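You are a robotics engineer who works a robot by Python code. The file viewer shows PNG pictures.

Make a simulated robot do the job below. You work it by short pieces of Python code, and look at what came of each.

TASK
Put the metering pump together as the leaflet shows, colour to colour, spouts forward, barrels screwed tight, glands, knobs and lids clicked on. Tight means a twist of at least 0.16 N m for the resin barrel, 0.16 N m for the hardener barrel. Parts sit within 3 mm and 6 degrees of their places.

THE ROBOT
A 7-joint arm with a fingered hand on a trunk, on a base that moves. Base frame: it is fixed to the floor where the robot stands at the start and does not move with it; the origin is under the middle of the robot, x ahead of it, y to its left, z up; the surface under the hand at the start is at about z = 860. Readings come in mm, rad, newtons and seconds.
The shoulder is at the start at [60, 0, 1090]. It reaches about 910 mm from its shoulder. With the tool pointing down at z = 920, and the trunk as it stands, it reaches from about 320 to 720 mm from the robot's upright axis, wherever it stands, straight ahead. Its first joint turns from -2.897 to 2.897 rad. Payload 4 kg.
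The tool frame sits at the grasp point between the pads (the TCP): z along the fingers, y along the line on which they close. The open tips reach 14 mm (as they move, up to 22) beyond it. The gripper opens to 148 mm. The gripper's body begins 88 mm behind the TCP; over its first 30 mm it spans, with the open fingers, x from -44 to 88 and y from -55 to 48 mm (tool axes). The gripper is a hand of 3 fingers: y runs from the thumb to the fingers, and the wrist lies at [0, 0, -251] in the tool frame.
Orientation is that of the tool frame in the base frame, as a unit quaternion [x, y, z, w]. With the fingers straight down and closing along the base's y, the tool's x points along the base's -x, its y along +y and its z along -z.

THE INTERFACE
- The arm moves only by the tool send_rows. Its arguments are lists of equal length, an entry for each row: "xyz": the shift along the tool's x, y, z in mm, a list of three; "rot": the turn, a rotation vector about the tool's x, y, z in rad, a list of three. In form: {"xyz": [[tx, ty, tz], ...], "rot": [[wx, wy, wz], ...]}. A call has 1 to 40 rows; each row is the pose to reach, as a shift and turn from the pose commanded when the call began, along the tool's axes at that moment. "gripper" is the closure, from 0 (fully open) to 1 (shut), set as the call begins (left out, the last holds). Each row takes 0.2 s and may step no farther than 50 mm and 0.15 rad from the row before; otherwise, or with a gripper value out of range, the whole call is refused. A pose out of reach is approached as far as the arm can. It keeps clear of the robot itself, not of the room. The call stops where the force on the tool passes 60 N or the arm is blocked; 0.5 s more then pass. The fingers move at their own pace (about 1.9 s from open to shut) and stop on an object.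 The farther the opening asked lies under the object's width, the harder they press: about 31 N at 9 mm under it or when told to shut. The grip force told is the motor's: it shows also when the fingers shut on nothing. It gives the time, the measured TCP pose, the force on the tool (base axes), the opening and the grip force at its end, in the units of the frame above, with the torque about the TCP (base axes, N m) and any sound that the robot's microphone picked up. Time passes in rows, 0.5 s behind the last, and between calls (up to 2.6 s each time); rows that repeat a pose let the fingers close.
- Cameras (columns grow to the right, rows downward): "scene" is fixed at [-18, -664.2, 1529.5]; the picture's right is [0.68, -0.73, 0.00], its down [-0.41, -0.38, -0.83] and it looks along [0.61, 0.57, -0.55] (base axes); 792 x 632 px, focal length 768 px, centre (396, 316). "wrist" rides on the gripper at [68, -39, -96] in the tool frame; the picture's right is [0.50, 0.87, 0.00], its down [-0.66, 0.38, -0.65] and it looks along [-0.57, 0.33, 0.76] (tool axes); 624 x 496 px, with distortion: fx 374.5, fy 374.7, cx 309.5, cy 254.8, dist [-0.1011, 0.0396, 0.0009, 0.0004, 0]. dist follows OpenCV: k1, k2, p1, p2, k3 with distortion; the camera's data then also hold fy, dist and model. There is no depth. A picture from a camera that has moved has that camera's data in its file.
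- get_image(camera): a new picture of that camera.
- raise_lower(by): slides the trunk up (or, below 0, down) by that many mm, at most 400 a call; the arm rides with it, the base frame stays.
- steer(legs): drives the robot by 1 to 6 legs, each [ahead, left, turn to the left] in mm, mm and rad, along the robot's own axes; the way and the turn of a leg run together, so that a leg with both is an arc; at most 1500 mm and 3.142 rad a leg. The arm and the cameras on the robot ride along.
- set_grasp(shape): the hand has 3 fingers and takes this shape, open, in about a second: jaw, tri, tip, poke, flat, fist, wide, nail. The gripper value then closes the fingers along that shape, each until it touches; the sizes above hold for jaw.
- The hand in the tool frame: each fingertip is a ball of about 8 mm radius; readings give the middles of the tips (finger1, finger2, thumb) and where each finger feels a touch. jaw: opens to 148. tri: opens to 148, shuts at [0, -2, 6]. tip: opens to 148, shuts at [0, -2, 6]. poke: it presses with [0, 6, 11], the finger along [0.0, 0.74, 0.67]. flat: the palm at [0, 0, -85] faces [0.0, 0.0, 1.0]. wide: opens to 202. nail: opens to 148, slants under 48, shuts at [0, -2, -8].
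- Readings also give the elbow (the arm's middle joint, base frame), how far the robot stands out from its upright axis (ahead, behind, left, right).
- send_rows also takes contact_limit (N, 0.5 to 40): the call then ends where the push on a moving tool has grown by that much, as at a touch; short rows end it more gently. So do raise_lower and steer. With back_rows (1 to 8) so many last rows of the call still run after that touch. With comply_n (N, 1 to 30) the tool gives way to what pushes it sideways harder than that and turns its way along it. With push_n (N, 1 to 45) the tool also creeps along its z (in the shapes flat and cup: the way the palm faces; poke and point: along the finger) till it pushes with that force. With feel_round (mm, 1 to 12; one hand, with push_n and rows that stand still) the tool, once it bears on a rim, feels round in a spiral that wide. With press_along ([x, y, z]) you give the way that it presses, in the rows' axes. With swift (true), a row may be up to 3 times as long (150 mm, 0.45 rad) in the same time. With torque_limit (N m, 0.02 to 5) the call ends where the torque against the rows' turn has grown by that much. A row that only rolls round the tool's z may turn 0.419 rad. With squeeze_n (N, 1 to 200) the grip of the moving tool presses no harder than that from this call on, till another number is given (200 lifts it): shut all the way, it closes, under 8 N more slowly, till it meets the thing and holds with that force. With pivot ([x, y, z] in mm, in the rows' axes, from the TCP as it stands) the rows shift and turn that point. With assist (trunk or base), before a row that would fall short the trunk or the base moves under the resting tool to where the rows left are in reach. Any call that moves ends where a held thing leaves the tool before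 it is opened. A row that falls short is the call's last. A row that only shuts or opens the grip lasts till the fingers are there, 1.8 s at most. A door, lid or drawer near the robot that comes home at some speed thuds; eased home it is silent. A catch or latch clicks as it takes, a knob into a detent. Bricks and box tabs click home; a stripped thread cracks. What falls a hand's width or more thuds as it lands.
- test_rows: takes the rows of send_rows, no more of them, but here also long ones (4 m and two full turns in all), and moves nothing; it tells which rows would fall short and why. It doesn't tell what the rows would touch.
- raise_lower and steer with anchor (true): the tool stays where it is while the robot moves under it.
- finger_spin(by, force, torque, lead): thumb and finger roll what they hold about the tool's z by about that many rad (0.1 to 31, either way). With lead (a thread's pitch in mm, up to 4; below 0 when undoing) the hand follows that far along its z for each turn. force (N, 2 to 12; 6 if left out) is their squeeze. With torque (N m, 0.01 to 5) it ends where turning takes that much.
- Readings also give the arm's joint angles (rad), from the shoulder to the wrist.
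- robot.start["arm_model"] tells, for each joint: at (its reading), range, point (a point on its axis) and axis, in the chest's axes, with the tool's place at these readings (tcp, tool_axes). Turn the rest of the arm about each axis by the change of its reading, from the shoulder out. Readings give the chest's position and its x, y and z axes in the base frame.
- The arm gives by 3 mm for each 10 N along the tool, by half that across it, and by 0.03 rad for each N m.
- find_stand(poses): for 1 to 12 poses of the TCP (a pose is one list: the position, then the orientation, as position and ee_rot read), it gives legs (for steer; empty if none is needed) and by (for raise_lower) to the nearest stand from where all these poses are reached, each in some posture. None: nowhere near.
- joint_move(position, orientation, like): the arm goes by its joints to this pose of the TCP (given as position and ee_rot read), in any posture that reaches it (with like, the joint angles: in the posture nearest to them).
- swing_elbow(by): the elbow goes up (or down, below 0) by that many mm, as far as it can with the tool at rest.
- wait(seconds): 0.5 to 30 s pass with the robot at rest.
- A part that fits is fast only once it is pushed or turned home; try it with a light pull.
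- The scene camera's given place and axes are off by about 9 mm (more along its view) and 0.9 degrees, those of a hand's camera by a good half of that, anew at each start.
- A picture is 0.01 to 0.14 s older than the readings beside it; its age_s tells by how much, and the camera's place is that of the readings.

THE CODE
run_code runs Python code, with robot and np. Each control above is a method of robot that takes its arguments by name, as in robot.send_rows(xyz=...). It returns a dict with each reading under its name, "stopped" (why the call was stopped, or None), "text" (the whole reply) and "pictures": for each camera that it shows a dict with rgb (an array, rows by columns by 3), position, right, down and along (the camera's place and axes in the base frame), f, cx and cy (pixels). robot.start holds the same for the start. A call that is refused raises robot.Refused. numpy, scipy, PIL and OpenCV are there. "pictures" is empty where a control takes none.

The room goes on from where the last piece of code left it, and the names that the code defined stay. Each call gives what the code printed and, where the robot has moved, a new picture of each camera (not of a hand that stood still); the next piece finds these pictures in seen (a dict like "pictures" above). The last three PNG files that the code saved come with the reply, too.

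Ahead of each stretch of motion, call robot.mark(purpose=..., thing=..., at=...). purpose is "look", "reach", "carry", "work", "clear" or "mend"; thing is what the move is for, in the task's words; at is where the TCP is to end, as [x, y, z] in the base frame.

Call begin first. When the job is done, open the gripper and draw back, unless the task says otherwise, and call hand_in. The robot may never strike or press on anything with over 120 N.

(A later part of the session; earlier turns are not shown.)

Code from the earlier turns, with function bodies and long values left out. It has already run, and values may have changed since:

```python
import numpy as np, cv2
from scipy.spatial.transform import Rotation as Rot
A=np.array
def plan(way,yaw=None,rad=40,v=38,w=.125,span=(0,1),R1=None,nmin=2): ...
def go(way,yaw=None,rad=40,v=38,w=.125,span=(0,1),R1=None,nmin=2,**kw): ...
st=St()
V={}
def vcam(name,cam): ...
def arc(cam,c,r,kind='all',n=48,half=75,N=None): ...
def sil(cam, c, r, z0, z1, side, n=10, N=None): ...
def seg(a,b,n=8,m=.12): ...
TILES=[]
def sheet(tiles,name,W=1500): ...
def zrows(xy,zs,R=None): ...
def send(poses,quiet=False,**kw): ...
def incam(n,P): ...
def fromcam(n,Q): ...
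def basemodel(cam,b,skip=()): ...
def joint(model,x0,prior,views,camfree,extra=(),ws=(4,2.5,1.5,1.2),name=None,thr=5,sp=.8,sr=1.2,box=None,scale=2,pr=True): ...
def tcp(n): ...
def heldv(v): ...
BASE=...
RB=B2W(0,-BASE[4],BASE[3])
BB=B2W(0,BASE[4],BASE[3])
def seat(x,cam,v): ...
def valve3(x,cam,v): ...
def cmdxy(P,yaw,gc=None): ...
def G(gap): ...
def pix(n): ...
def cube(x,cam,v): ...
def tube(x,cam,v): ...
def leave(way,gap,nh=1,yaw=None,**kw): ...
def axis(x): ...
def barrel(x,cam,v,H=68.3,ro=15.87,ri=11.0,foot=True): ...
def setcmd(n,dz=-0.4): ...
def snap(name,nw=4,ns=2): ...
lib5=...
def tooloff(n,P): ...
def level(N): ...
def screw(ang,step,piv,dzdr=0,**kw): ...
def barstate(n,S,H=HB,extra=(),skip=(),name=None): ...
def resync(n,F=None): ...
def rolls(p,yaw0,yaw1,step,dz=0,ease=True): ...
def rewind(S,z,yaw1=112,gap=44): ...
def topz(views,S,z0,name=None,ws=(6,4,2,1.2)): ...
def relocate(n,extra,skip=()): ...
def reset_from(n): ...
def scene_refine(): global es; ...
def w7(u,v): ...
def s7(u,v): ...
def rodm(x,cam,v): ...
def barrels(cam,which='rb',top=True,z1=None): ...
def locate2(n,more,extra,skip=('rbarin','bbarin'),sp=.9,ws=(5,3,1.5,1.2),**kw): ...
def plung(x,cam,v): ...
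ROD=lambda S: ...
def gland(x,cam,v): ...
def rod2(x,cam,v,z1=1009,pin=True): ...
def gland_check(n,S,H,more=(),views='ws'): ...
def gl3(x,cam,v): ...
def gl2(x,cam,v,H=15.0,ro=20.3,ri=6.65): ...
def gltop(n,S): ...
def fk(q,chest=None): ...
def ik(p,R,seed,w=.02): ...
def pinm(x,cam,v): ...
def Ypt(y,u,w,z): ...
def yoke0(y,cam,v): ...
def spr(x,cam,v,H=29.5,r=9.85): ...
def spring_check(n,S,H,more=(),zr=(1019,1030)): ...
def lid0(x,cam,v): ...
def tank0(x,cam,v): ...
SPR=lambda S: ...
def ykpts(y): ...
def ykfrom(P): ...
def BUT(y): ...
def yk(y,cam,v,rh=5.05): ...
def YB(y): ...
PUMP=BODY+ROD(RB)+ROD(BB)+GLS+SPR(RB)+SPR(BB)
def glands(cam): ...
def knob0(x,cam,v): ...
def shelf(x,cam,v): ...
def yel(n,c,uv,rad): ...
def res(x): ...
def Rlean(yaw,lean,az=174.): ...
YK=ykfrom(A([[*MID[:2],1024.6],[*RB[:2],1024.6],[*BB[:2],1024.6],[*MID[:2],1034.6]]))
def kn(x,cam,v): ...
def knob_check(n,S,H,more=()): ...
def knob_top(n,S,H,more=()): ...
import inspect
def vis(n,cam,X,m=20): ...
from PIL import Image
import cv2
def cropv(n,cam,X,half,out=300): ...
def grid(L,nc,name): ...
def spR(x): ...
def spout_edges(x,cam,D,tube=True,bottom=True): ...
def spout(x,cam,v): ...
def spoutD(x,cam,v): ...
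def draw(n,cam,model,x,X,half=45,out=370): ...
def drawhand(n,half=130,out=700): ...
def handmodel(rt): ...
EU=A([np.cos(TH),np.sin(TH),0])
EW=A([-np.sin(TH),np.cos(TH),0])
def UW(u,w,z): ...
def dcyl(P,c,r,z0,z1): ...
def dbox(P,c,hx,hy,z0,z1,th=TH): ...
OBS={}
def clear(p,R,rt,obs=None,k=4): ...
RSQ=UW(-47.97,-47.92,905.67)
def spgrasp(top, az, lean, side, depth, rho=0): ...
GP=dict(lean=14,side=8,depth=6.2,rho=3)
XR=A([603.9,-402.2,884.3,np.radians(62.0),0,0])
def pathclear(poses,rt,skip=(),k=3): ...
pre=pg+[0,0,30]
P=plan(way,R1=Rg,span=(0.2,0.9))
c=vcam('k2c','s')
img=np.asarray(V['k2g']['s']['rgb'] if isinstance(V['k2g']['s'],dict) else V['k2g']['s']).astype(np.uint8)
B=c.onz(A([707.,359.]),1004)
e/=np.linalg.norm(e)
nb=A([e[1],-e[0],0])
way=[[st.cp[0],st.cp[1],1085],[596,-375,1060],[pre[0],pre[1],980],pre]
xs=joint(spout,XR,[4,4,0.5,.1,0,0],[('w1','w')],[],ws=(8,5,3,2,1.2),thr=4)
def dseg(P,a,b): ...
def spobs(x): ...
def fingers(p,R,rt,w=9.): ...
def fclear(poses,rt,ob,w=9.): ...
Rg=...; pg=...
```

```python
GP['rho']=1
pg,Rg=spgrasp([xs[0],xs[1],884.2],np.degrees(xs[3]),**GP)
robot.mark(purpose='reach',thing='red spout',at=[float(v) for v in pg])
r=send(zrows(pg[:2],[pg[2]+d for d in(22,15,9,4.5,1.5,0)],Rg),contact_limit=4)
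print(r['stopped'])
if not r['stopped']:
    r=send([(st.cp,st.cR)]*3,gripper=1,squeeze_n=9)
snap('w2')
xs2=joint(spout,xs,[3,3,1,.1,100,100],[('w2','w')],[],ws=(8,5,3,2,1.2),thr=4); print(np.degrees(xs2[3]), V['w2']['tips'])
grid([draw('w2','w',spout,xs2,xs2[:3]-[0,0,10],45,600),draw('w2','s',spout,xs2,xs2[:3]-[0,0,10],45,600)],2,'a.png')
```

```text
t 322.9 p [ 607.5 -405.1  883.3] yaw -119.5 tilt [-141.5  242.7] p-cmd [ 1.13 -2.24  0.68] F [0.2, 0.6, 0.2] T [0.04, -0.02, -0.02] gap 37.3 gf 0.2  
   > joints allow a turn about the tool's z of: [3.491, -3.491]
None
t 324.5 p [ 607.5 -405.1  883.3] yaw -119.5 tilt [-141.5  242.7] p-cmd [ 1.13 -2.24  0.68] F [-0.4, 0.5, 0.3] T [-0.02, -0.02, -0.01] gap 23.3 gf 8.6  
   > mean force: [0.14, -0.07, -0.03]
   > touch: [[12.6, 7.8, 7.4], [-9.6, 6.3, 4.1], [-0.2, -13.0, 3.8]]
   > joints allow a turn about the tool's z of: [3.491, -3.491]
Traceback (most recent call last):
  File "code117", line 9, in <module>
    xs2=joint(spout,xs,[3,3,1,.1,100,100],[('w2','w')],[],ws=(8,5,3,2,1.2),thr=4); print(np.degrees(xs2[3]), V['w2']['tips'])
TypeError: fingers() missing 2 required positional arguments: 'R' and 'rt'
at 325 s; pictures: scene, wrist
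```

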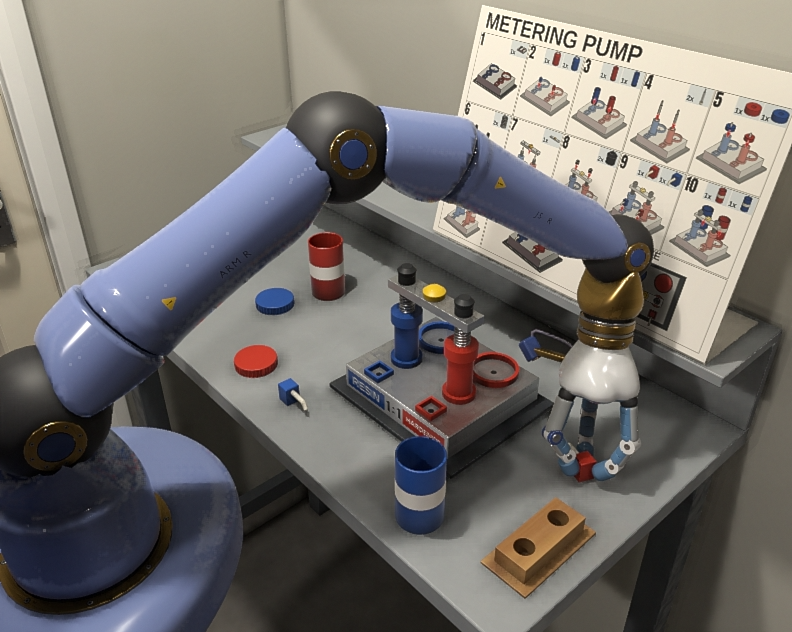

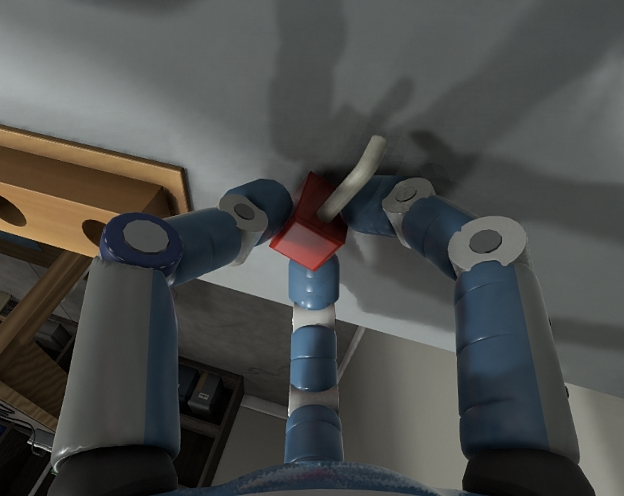

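```python
fingerpts=fingers
def fclear(poses,rt,ob,w=9.):
    res={}
    for p,R in poses:
        for nm,C in fingerpts(p,R,rt).items():
            for k,f in ob.items(): res[(nm,k)]=min(res.get((nm,k),99),round(float(f(C).min()-w),1))
    return {k:v for k,v in res.items() if v<10}
import dis,types,linecache
def allnames(co):
    s=set(co.co_names)
    for c in co.co_consts:
        if isinstance(c,types.CodeType): s|=allnames(c)
    return s
users=[k for k,f in list(globals().items()) if isinstance(f,types.FunctionType) and f.__globals__ is globals() and 'fingers' in allnames(f.__code__)]
print(users)
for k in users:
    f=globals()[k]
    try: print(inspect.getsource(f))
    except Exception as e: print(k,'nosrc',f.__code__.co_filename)
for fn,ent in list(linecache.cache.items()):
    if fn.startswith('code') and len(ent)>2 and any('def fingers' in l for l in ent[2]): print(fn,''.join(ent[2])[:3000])
# other names I defined today that old helpers may use
new={'vis','cropv','grid','draw','SD','spR','spout','handmodel','drawhand','TH','EU','EW','M0','UW','dcyl','dbox','OBS','clear','RSQ','BSQ','GP','XR','XB','pathclear','dseg','spobs','D0','P','L','B','c','e','N','R1','img','nb','up','pre','way','xs','pg','Rg','pp','Rp','off','tgt','foot','xr','xb','vb','vr','S_','tips','lean','side','rho','new','users'}
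for k,f in list(globals().items()):
    if isinstance(f,types.FunctionType) and f.__globals__ is globals():
        g={i.argval for i in dis.get_instructions(f) if i.opname=='LOAD_GLOBAL'}
        def sub(co):
            s={i.argval for i in dis.get_instructions(co) if i.opname=='LOAD_GLOBAL'}
            for c_ in co.co_consts:
                if isinstance(c_,types.CodeType): s|=sub(c_)
            return s
        h=sub(f.__code__)&new
        if h: print(k,f.__code__.co_filename,h)
```

```text
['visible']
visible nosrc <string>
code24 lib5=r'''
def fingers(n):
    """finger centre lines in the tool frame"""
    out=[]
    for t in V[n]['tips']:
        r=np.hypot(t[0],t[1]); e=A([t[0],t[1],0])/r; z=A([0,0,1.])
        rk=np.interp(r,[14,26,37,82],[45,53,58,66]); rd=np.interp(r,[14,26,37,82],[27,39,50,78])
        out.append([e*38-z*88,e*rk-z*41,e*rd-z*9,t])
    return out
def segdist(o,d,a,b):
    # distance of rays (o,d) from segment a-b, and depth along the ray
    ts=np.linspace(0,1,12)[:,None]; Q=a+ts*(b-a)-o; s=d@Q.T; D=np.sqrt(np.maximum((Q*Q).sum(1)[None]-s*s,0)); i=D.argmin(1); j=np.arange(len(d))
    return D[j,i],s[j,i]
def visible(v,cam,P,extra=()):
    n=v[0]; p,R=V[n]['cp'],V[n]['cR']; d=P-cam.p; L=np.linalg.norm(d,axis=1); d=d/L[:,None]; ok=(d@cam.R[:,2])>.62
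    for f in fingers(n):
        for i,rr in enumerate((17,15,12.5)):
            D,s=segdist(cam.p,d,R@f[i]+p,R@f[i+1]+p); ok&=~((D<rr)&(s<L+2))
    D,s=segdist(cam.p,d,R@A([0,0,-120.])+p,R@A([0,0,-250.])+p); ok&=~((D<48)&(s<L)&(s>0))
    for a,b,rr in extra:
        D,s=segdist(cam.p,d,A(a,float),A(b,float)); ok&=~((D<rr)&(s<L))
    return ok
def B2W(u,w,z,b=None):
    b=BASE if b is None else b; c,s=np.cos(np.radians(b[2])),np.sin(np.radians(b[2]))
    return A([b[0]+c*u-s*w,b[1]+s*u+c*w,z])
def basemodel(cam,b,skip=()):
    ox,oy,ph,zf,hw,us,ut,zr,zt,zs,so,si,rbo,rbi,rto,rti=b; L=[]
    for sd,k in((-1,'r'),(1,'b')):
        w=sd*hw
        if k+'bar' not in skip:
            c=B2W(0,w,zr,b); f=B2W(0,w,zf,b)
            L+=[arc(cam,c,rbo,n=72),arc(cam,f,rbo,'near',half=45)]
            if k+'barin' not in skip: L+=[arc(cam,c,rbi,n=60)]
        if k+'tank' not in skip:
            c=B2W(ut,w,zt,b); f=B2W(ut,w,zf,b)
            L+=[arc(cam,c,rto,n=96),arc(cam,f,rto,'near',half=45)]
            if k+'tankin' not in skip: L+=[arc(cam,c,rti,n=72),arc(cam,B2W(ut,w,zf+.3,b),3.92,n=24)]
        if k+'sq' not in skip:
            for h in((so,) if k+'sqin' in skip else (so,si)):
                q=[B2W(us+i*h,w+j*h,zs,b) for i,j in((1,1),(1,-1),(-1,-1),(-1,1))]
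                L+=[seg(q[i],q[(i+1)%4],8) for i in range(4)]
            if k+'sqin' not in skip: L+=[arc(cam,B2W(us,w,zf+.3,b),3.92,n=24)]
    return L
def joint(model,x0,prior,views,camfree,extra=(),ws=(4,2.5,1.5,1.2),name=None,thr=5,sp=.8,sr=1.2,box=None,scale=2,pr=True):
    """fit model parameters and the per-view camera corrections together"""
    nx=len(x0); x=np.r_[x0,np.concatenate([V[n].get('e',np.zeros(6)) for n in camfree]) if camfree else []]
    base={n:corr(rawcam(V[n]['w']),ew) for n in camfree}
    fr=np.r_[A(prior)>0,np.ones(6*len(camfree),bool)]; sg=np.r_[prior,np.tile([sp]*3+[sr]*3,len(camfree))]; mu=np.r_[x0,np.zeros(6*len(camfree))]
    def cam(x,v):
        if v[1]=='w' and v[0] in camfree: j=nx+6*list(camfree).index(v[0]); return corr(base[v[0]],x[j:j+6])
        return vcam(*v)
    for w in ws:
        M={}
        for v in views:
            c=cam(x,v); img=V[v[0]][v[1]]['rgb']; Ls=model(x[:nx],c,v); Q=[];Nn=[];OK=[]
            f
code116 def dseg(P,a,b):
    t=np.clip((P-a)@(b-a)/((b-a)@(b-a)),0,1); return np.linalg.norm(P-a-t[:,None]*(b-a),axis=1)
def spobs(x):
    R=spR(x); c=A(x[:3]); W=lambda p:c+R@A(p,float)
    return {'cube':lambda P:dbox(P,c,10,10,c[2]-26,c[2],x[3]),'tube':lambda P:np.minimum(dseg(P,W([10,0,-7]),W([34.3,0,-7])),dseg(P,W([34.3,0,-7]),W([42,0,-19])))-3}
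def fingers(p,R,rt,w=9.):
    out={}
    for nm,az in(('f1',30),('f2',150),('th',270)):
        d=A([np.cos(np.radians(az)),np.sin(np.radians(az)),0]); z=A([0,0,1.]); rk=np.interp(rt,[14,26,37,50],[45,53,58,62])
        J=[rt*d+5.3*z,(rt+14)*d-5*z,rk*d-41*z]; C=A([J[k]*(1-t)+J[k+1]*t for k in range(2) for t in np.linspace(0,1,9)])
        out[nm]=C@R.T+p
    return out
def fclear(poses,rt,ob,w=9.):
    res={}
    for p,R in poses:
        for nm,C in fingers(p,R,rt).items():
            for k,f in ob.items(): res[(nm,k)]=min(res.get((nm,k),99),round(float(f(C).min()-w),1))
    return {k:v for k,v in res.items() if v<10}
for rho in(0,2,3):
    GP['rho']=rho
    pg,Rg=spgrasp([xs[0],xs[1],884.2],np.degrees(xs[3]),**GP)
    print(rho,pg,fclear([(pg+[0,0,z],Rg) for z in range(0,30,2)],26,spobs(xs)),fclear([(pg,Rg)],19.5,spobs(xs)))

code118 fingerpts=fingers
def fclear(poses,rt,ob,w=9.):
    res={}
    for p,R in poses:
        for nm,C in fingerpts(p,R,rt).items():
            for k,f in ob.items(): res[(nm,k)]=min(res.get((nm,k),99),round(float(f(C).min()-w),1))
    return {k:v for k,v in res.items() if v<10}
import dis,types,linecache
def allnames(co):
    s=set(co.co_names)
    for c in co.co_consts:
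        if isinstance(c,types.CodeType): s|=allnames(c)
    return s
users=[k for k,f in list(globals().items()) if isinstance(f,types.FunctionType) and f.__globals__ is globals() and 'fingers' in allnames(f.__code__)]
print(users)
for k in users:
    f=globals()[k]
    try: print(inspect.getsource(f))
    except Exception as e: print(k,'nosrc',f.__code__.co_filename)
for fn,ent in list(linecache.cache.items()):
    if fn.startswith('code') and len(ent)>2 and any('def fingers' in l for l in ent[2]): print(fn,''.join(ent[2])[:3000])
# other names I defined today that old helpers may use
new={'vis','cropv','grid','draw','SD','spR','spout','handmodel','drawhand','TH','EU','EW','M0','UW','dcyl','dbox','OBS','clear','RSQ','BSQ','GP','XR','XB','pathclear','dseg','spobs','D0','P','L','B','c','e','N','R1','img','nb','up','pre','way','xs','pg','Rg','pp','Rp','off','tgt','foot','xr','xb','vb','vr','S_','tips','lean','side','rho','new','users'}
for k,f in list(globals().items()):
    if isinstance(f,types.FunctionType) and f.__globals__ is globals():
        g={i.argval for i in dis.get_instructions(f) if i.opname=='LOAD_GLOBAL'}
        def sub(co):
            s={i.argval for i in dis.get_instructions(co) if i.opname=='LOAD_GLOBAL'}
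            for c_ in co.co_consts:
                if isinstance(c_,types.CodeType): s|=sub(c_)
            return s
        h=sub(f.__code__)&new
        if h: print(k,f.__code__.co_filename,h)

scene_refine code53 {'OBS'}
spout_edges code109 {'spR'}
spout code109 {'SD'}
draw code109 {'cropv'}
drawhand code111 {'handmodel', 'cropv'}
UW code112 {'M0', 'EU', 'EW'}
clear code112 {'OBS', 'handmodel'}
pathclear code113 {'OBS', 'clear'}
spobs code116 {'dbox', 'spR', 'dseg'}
at 325 s; pictures: none, as the robot has not moved
```

```python
exec(lib5[:lib5.index('def segdist')],globals())
xs2=joint(spout,xs,[3,3,1,.1,100,100],[('w2','w')],[],ws=(8,5,3,2,1.2),thr=4); print(np.degrees(xs2[3]), V['w2']['tips'])
grid([draw('w2','w',spout,xs2,xs2[:3]-[0,0,10],45,600),draw('w2','s',spout,xs2,xs2[:3]-[0,0,10],45,600)],2,'a.png')
print(PUMP, YB(YK))
```

```text
joint [ 602.77 -401.47  885.16    1.05   53.82   61.58] sd [0.09 0.23 0.2  0.   6.92 7.89] med 0.09 in 0.93 n 76
60.16466204945336 [[ 17.5  10.2   5.9]
 [-14.    8.6   4.5]
 [  0.  -18.    5.5]]
[(array([ 579.09, -236.35,  910.67]), array([ 579.09, -236.35,  963.67]), 14.5), (array([ 589.14, -141.03,  910.67]), array([ 589.14, -141.03,  963.67]), 14.5), (array([ 579.09, -236.35,  965.67]), array([ 579.09, -236.35, 1033.67]), 7.5), (array([ 589.14, -141.03,  965.67]), array([ 589.14, -141.03, 1033.67]), 7.5), (array([ 579.09, -236.35,  970.67]), array([ 579.09, -236.35,  977.67]), 21), (array([ 589.14, -141.03,  970.67]), array([ 589.14, -141.03,  977.67]), 21), (array([ 579.09, -236.35,  985.67]), array([ 579.09, -236.35, 1008.67]), 11), (array([ 589.14, -141.03,  985.67]), array([ 589.14, -141.03, 1008.67]), 11)] [(array([ 577.82, -248.36, 1019.6 ]), array([ 590.41, -129.02, 1019.6 ]), 17)]
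at 325 s; pictures: a.png
```

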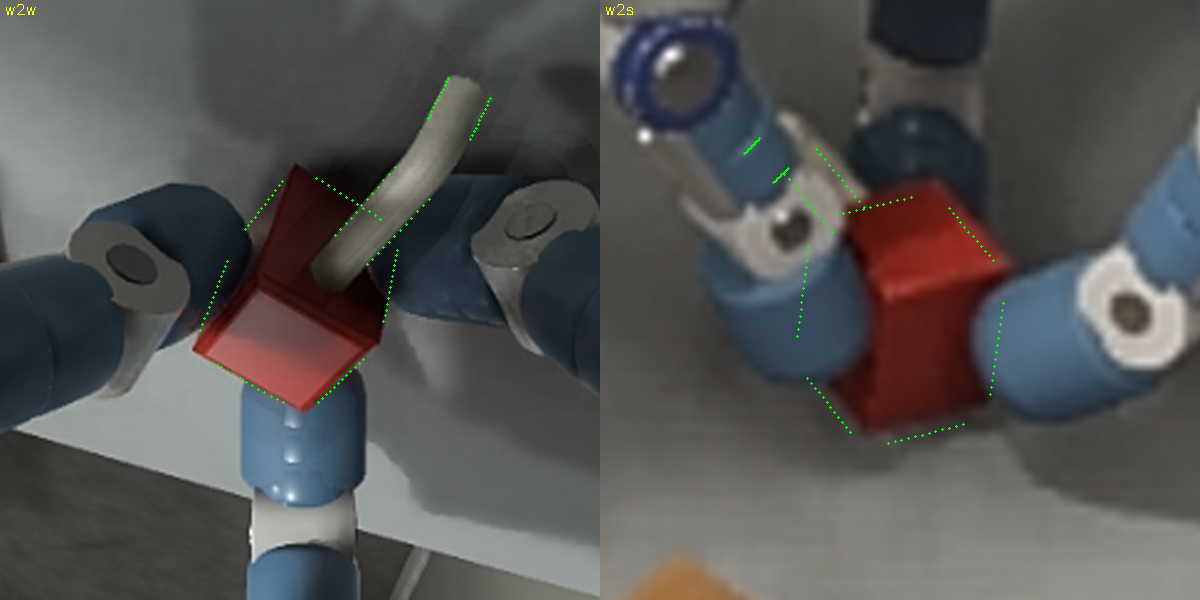

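```python
def sp_pack(n,x):
    R=spR(x); c=A(x[:3]); return incam(n,[c,c+R[:,0]*30,c-R[:,2]*26])
def sp_unpack(n,H):
    P=fromcam(n,H); ex=(P[1]-P[0])/30; N=(P[0]-P[2])/26
    Rt=Rot.from_rotvec(np.cross([0,0,1.],N)).as_matrix(); e=Rt.T@ex
    return A([*P[0],np.arctan2(e[1],e[0]),N[0]*1e3,N[1]*1e3])
def sp_pose(n,x,S_,zb,keep=0.5):
    # hand pose that brings the spout's foot centre to S_ at height zb, tube forward, with a share of its tilt kept
    p,R=tcp(n); Rs=spR(x); foot=A(x[:3])-Rs[:,2]*26
    da=np.radians(173.98)-x[3]; Rz=Rot.from_euler('z',da).as_matrix(); t=Rz@A([x[4],x[5],0])*keep
    Rw=spR([0,0,0,np.radians(173.98),t[0],t[1]]); dR=Rw@Rs.T
    return A([S_[0],S_[1],zb])-dR@(foot-p), dR@st.cR
HS=sp_pack('w2',xs2)
ph,Rh=sp_pose('w2',xs2,RSQ,917.5,0.6); print(ph,Rh[:,2],clear(ph,Rh,19.5),clear(ph-[0,0,11],Rh,23))
way=[[st.cp[0],st.cp[1],945],[515,-330,975],[ph[0]-16,ph[1]+2,ph[2]+14],ph]
P=plan(way,R1=Rh,span=(0.12,0.8),rad=30); print(len(P),pathclear(P,19.5,k=6))
print([np.round(p,0).tolist() for p,_ in P])
print(go(way,R1=Rh,span=(0.12,0.8),rad=30,test=True)['text'][:200])
```

```text
[ 529.9  -227.05  940.57] [ 0.2  -0.15 -0.97] [(2.3, 'rgland', 'f21'), (2.7, 'yoke', 'f22'), (3.9, 'rbarrel', 'f20'), (12.2, 'rknob', 'palm')] [(3.3, 'rbarrel', 'f20'), (4.3, 'rgland', 'f21'), (4.5, 'base', 'f10'), (7.1, 'yoke', 'f22')]
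27 [(-1.0, 'yoke', 'f21', 19), (0.7, 'rgland', 'f21', 21), (3.9, 'rbarrel', 'f20', 26), (6.4, 'rspring', 'f21', 20), (7.3, 'table', 'f10', 0), (10.1, 'rknob', 'f22', 20)]
[[606.0, -403.0, 885.0], [606.0, -403.0, 891.0], [606.0, -403.0, 901.0], [606.0, -403.0, 913.0], [606.0, -402.0, 925.0], [602.0, -400.0, 936.0], [596.0, -395.0, 945.0], [588.0, -388.0, 951.0], [579.0, -381.0, 954.0], [570.0, -374.0, 957.0], [561.0, -366.0, 960.0], [551.0, -359.0, 963.0], [542.0, -352.0, 966.0], [533.0, -344.0, 969.0], [525.0, -335.0, 971.0], [520.0, -325.0, 972.0], [516.0, -313.0, 971.0], [515.0, -301.0, 969.0], [515.0, -290.0, 967.0], [514.0, -278.0, 965.0], [514.0, -266.0, 963.0], [514.0, -254.0, 960.0], [515.0, -242.0, 957.0], [518.0, -232.0, 952.0], [524.0, -227.0, 946.0], [528.0, -227.0, 942.0], [530.0, -227.0, 941.0]]
every row is in reach
fingertips at the last pose, as now bent (base frame): [[516.0, -217.0, 931.0], [546.0, -221.0, 938.0], [530.0, -246.0, 939.0]]
every row is in reach
fingertips at the last pose, as now bent (base frame): [[516.0, -217.0, 931.0], [546.0, -221.0, 938.0], [530.0, -246.0, 939.0]]
at 325 s; pictures: scene, wrist
```

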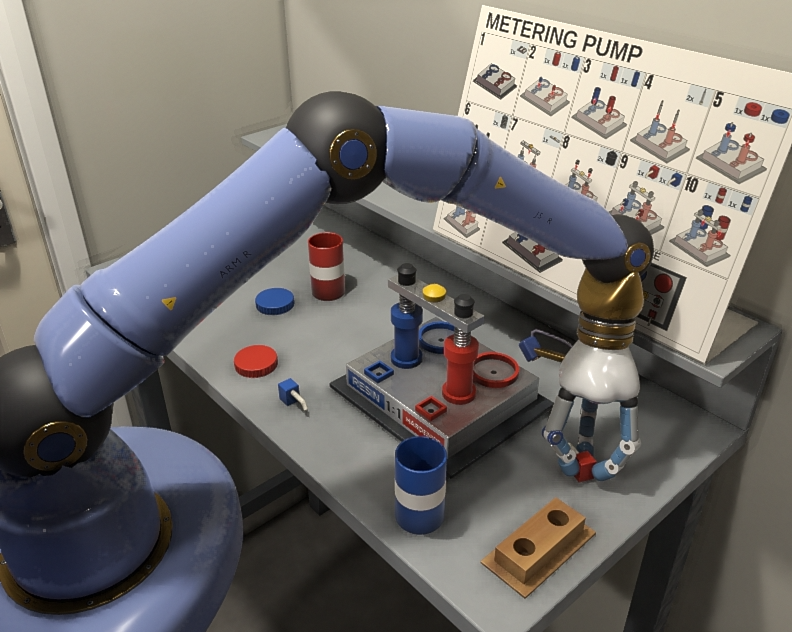

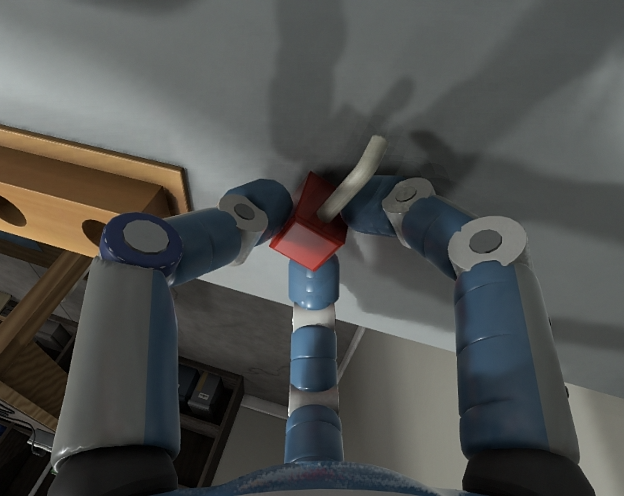

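```python
def heldclear(poses,n,pts,rad,skip=('table',),k=3):
    p0,R0_=V[n]['cp'],V[n]['cR']; Q=(A(pts)-p0)@R0_; res={}
    for i,(p,R) in enumerate(poses):
        for nm,f in OBS.items():
            if nm in skip: continue
            d=round(float(f(Q@R.T+p).min()-rad),1)
            if nm not in res or d<res[nm][0]: res[nm]=(d,nm,i)
    return sorted(res.values())[:k]
def sp_pts(x):
    R=spR(x); return A([[i*7,j*7,-23] for i in(1,-1) for j in(1,-1)]+[[20,0,-7],[34,0,-7],[42,0,-19]])@R.T+x[:3]
hov=ph-EU*3
way=[[st.cp[0],st.cp[1],950],[505,-335,1000],[494,-224,972],hov]
P=plan(way,R1=Rh,span=(0.12,0.7),rad=35); print(len(P),pathclear(P,19.5,k=6),heldclear(P,'w2',sp_pts(xs2),3))
print([np.round(p,0).tolist() for p,_ in P])
```

```text
31 [(4.1, 'rgland', 'f21', 30), (5.4, 'yoke', 'f22', 30), (6.1, 'rbarrel', 'f20', 30), (7.3, 'table', 'f10', 0), (15.0, 'rknob', 'palm', 30), (16.4, 'base', 'f10', 30)] [(11.0, 'base', 30), (13.6, 'btank0', 21), (22.0, 'rbarrel', 30)]
[[606.0, -403.0, 885.0], [606.0, -403.0, 891.0], [606.0, -403.0, 900.0], [606.0, -403.0, 912.0], [606.0, -403.0, 924.0], [603.0, -401.0, 936.0], [599.0, -398.0, 946.0], [592.0, -393.0, 955.0], [584.0, -388.0, 961.0], [574.0, -382.0, 966.0], [565.0, -375.0, 970.0], [556.0, -369.0, 975.0], [547.0, -363.0, 979.0], [538.0, -357.0, 984.0], [529.0, -351.0, 988.0], [520.0, -343.0, 992.0], [513.0, -334.0, 994.0], [507.0, -324.0, 995.0], [504.0, -313.0, 994.0], [502.0, -301.0, 991.0], [501.0, -290.0, 989.0], [499.0, -278.0, 986.0], [498.0, -267.0, 983.0], [497.0, -255.0, 980.0], [497.0, -244.0, 976.0], [500.0, -235.0, 970.0], [506.0, -228.0, 961.0], [514.0, -226.0, 953.0], [521.0, -226.0, 946.0], [525.0, -227.0, 942.0], [527.0, -227.0, 941.0]]
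at 325 s; pictures: none, as the robot has not moved
```

```python
def sp_occ(x):
    R=spR(x); c=A(x[:3]); return [(c-R[:,2]*8,c-R[:,2]*18,15.),(c+R@[10,0,-7],c+R@[36,0,-7],5.),(c+R@[34,0,-7],c+R@[42,0,-19],5.)]
def sp_check(n,S_,H,more=(),skip=('rbarin','bbarin'),views='ws',show=True):
    x=sp_unpack(n,H)
    locate2(n,lambda c:barrels(c,top=False,z1=960),PUMP+YB(YK)+sp_occ(x)+list(more),skip=skip,name='+' if show else None)
    x=sp_unpack(n,H); print('expected foot',x[:3]-spR(x)[:,2]*26-[S_[0],S_[1],0])
    x=joint(spout,x,[2,2,2,.05,60,60],[(n,v) for v in views],[],ws=(6,4,2.5,1.5,1.2),thr=4,name='+' if show else None,scale=6)
    print('foot',x[:3]-spR(x)[:,2]*26-[S_[0],S_[1],0],'az',np.degrees(x[3])%360,'tilt',x[4:]); return x
robot.mark(purpose='carry',thing='red spout',at=[float(ph[0]),float(ph[1]),float(ph[2]-11)])
r=go(way,R1=Rh,span=(0.12,0.7),rad=35)
snap('w3'); TILES.clear()
x3=sp_check('w3',RSQ,HS); sheet(TILES,'a.png')
```

```text
t 331.0 p [ 527.7 -228.1  942.2] yaw -5.3 tilt [-155.7 -195.6] p-cmd [ 0.79 -1.37  1.63] F [-0.6, -0.7, 0.1] T [0.05, 0.03, 0.01] gap 22.0 gf 8.9  
   > touch: [[11.4, 8.8, 7.1], [-8.9, 9.6, 5.4], [0.2, -11.1, 3.7]]
   > joints allow a turn about the tool's z of: [5.76, -2.269]
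joint [] sd [] med 0.14 in 0.87 n 100
   w3 [ 1.37 -1.24 -1.42 -0.83 -0.81  0.29] tcp [ 525.37 -226.57  940.68] cmd [ 526.91 -226.73  940.57] read [ 527.7 -228.1  942.2]
expected foot [ -4.55   0.55 917.6 ]
joint [ 523.63 -229.09  944.81    3.02  -93.29  131.58] sd [0.16 0.07 0.14 0.   5.19 4.06] med 0.23 in 0.75 n 177
foot [ -5.34  -1.18 919.15] az 173.29276989520673 tilt [-93.29 131.58]
at 331 s; pictures: scene, wrist, a.png
```

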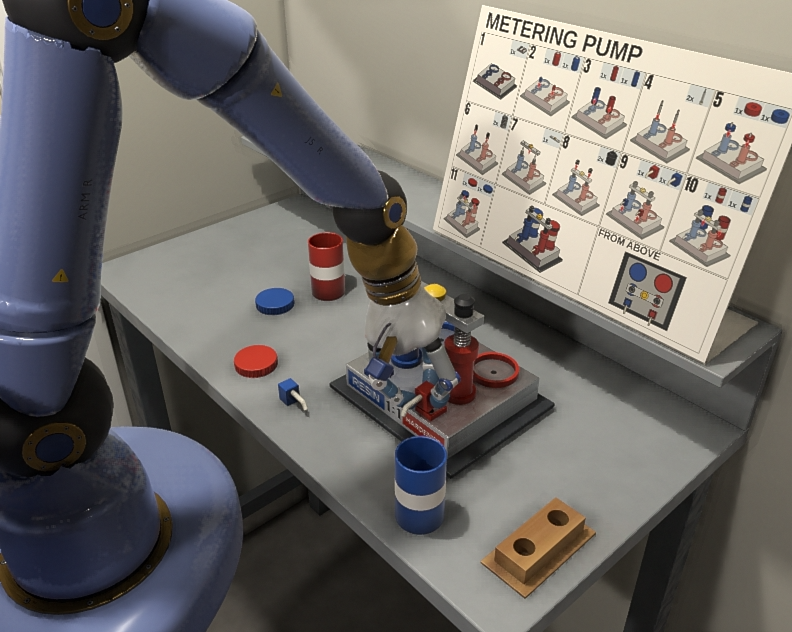

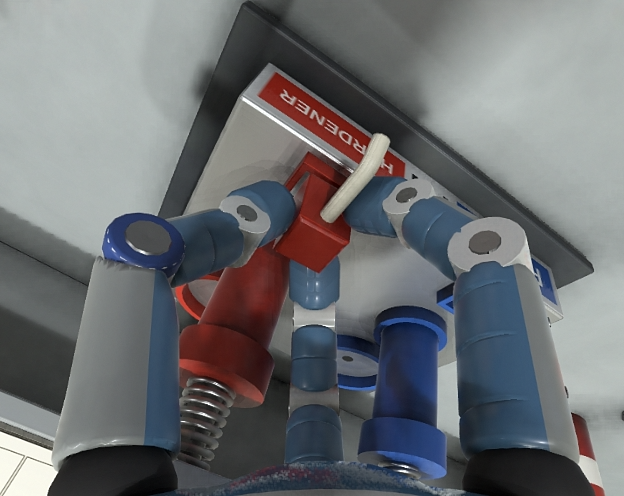

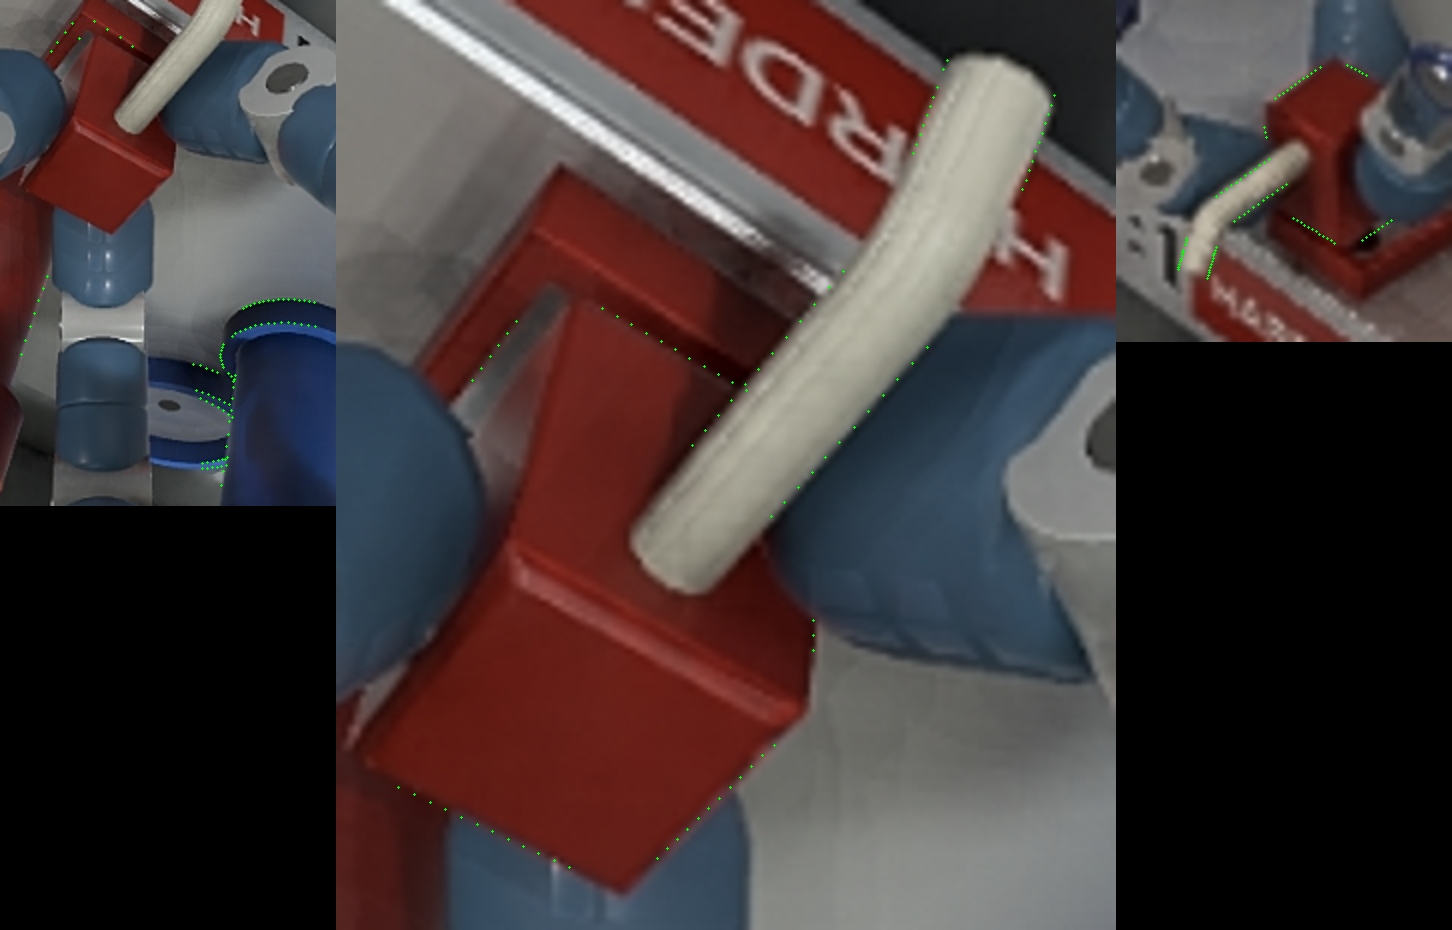

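```python
snap('w4')
x4=joint(spout,x3,[2,2,2,.05,60,60],[('w4','s')],[],ws=(2,1.5,1.2),thr=4)
V['w4']['e']=V['w3']['e']
X=x3[:3]-[0,0,12]
grid([draw(n,c,spout,x3,X,30,700) for n,c in(('w3','w'),('w4','w'),('w3','s'),('w4','s'))],2,'a.png')
print(V['w3']['tips'],V['w4']['tips'])
```

```text
joint [ 524.53 -228.52  943.58    3.   -112.1    70.  ] sd [ 1.1   0.95  1.19  0.01 12.88 23.17] med 0.19 in 0.86 n 86
[[ 17.5  10.2   5.9]
 [-13.8   9.5   4.7]
 [ -0.4 -17.4   5.3]] [[ 17.5  10.2   5.9]
 [-13.8   9.5   4.7]
 [ -0.4 -17.4   5.3]]
at 331 s; pictures: a.png
```

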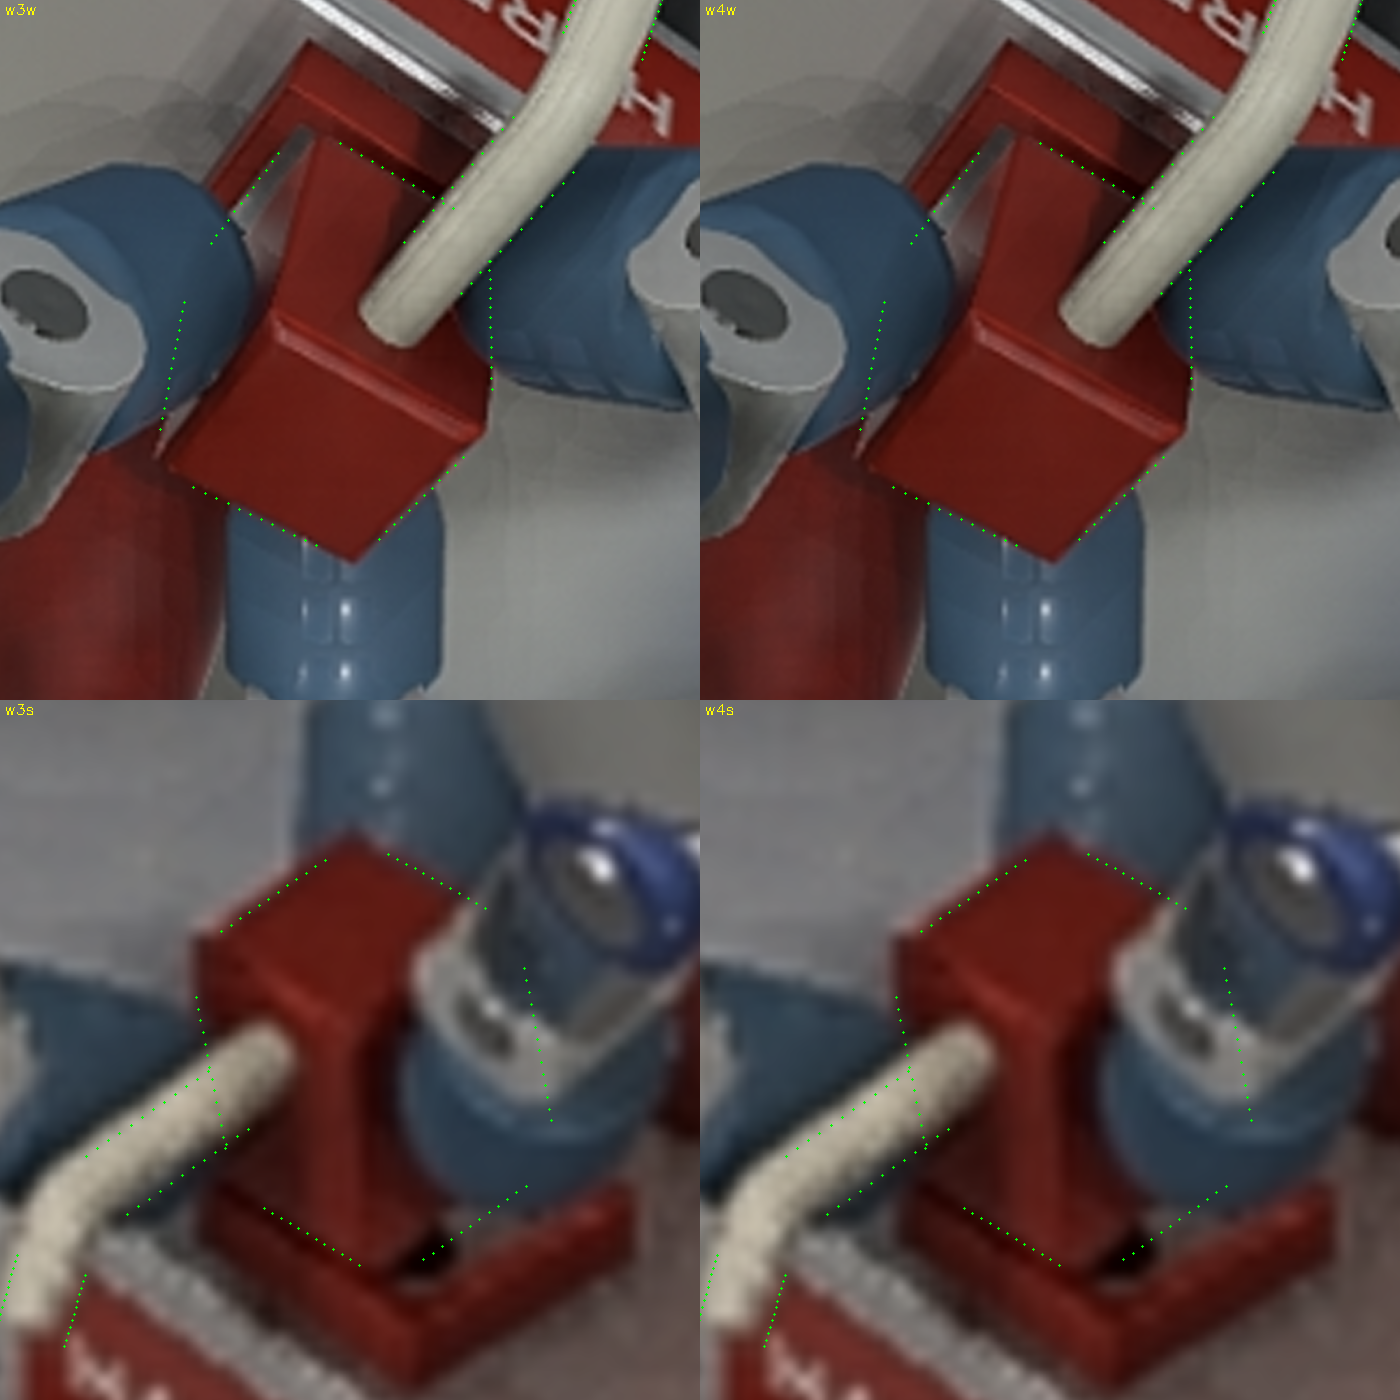

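```python
from scipy.optimize import least_squares
def uncrop(n,cam,X,half,out,pts):
    c=vcam(n,cam); uv0=c.proj(A(X,float)[None])[0]; f=374.5 if cam=='w' else 768; s=out/(2*half*f/np.linalg.norm(A(X)-c.p))
    return (A(pts,float)-out/2)/s+uv0
uvw=uncrop('w3','w',X,30,700,[(320,133),(487,430),(353,563),(160,460)])
uvs=uncrop('w3','s',X,30,700,[(193,940-700),(355,828-700),(375,1280-700)])
Lw=A([[1,1,-26/9.95],[1,-1,0],[-1,-1,0],[-1,1,0]])*9.95; Ls=A([[1,-1,0],[-1,-1,0],[1,1,-26/9.95]])*9.95
cw,cs_=vcam('w3','w'),vcam('w3','s')
f=lambda x:np.r_[(cw.proj(Lw@spR(x).T+x[:3])-uvw).ravel(),.5*(cs_.proj(Ls@spR(x).T+x[:3])-uvs).ravel()]
s_=least_squares(f,x3); print(s_.x,s_.fun.round(1))
x5=joint(spout,s_.x,[1,1,1,.03,30,30],[('w3','w'),('w3','s')],[],ws=(2,1.5,1.2),thr=3)
print('foot',x5[:3]-spR(x5)[:,2]*26-[RSQ[0],RSQ[1],0],np.degrees(x5[3]))
x5w=joint(spout,s_.x,[1,1,1,.03,30,30],[('w3','w')],[],ws=(2,1.5,1.2),thr=3)
print('foot',x5w[:3]-spR(x5w)[:,2]*26-[RSQ[0],RSQ[1],0],np.degrees(x5w[3]))
def sock(S_):
    L=[]
    for h,z in((13.58,913.7),(10.59,913.7),(13.58,905.67)):
        q=[A([S_[0],S_[1],z])+h*(i*EU+j*EW) for i,j in((1,1),(1,-1),(-1,-1),(-1,1))]; L+=[seg(q[i],q[(i+1)%4],14) for i in range(4)]
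    return L
m=lambda x,c,v:spout(x,c,v)+sock(RSQ)
grid([draw(n,c,m,x5,X,30,700) for n,c in(('w3','w'),('w3','s'))],2,'a.png')
```

```text
[ 525.77 -228.7   942.47    3.04 -101.62   56.63] [ 0.1 -0.   0.2  0.2  0.4  0.2 -0.4 -0.1  0.2  0.6  0.4  0.4  0.5  0.2]
joint [ 525.37 -229.04  943.58    3.06  -64.05   32.76] sd [0.18 0.07 0.13 0.   6.48 4.  ] med 0.21 in 0.79 n 170
foot [ -4.35   1.43 917.64] 175.37683217762552
joint [ 525.8  -228.91  943.04    3.06  -70.71   38.19] sd [0.21 0.06 0.16 0.   7.01 4.13] med 0.14 in 0.94 n 86
foot [ -3.74   1.41 917.12] 175.14163857946215
at 331 s; pictures: a.png
```

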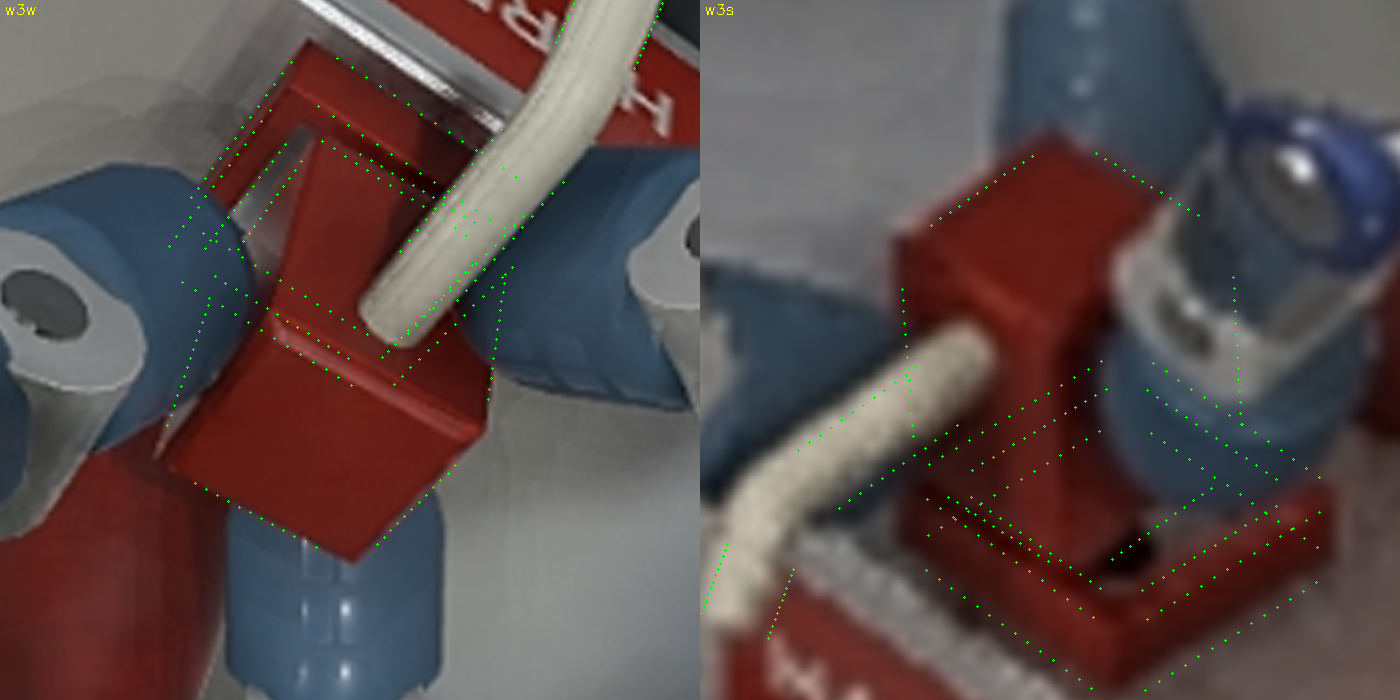

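```python
def src(name):
    out=None
    for fn,ent in list(linecache.cache.items()):
        if fn.startswith('code') and len(ent)>2:
            t=''.join(ent[2]); k=t.find('def '+name+'(')
            if k>=0 and 'linecache' not in t:
                rest=t[k:].split('\n'); o=[rest[0]]
                for l in rest[1:]:
                    if l.startswith(' '): o.append(l)
                    else: break
                out='\n'.join(o)
    return out
for nm in ['barrels','gl2','arc','sil','joint','vcam','setcmd','tcp','corr']: print(src(nm)); print()
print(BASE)
```

```text
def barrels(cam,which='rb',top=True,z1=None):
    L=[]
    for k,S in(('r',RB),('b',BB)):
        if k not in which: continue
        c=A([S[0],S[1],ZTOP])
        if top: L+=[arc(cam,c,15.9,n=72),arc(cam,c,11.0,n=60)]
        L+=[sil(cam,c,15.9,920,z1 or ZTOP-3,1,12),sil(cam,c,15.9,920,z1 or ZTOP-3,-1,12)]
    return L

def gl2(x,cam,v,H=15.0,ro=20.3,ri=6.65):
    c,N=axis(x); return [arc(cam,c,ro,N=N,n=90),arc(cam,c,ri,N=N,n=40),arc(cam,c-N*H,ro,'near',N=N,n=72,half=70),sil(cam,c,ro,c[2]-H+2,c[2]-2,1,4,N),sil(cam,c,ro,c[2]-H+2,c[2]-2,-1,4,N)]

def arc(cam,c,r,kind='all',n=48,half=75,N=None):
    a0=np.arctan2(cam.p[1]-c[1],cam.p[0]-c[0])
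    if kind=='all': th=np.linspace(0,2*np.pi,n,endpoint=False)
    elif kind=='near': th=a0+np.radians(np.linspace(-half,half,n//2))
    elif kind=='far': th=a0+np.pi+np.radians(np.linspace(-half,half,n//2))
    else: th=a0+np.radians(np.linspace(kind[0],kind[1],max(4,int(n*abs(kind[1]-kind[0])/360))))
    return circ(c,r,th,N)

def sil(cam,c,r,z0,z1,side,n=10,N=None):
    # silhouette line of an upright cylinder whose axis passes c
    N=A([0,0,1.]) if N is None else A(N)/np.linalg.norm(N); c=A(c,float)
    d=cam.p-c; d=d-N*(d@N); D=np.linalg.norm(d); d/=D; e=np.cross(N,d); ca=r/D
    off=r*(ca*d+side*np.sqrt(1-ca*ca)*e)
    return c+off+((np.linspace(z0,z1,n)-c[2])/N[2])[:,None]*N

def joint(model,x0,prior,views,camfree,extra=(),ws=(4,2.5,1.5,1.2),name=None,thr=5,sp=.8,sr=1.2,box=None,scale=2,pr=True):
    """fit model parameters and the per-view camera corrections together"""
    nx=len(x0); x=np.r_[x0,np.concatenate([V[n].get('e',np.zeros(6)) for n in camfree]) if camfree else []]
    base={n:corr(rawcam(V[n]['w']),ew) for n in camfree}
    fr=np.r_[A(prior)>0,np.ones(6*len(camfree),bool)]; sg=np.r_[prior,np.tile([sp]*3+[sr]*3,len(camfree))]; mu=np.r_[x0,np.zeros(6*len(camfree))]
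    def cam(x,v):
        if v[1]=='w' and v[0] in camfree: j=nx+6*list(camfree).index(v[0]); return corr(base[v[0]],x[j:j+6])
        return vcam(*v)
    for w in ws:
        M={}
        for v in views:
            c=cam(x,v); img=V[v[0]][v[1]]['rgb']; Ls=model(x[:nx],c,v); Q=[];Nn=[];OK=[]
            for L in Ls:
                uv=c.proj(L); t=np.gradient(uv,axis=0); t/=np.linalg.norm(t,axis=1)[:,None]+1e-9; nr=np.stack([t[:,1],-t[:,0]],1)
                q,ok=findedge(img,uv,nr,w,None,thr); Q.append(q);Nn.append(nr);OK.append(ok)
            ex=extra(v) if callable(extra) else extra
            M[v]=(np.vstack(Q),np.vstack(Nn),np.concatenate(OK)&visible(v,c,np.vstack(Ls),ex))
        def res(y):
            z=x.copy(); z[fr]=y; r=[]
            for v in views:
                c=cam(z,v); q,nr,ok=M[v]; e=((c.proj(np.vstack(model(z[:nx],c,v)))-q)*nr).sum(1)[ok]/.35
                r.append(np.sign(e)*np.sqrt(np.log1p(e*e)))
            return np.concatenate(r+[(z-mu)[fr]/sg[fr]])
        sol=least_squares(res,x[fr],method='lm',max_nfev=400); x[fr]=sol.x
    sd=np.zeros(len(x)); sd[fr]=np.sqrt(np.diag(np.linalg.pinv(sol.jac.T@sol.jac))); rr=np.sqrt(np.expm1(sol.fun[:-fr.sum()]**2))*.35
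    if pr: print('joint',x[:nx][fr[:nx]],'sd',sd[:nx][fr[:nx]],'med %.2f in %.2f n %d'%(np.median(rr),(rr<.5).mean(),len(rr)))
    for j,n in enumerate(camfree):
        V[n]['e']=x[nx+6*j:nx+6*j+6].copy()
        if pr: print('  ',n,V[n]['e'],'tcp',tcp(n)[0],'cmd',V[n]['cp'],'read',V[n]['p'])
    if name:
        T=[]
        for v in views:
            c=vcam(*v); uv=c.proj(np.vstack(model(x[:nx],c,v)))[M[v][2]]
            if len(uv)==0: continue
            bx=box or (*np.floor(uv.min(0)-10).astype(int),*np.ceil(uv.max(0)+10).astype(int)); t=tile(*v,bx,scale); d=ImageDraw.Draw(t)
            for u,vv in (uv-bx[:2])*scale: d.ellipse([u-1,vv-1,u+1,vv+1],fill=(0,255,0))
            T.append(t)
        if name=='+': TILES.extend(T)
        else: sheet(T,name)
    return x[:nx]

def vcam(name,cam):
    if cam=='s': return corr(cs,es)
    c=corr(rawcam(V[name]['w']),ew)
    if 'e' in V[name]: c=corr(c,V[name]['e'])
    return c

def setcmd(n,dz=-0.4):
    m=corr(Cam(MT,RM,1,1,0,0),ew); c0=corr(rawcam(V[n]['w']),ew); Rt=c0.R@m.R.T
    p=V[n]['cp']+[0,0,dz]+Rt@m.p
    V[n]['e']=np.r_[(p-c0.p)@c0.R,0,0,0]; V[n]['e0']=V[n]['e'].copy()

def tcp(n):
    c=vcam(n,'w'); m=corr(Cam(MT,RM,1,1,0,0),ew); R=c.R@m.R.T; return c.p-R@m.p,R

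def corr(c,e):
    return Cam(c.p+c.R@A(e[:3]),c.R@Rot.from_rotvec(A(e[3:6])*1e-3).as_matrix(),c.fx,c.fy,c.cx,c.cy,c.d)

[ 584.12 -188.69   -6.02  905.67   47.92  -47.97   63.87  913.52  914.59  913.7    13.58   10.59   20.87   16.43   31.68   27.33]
at 331 s; pictures: none, as the robot has not moved
```

```python
def glands(cam):
    L=[]
    for S_ in(RB,BB):
        c=A([S_[0],S_[1],983.2]); L+=[arc(cam,c,20.3,'near',n=72,half=70),arc(cam,c-[0,0,15.1],20.3,'near',n=72,half=70),sil(cam,c,20.3,970,981,1,6),sil(cam,c,20.3,970,981,-1,6)]
    return L
def full(n,cam,model,x,box,s):
    c=vcam(n,cam); img=np.asarray(V[n][cam]['rgb']).astype(np.uint8)
    M=A([[s,0,-s*box[0]],[0,s,-s*box[1]]],float); o=cv2.warpAffine(img,M,(int(s*(box[2]-box[0])),int(s*(box[3]-box[1]))),flags=cv2.INTER_CUBIC)
    for l in model(x,c,n):
        l=A(l); ok=((l-c.p)@c.R[:,2])/np.linalg.norm(l-c.p,axis=1)>.62
        for u in (c.proj(l)[ok]-box[:2])*s: cv2.circle(o,(int(round(u[0])),int(round(u[1]))),1,(0,255,0),-1)
    return o
lm=lambda x,c,v:basemodel(c,BASE,('rbarin','bbarin'))+barrels(c,top=False,z1=965)+glands(c)
Image.fromarray(full('w3','w',lm,None,A([150,130,600,490]),3.2)).save('a.png')
```

```text
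at 331 s; pictures: a.png
```

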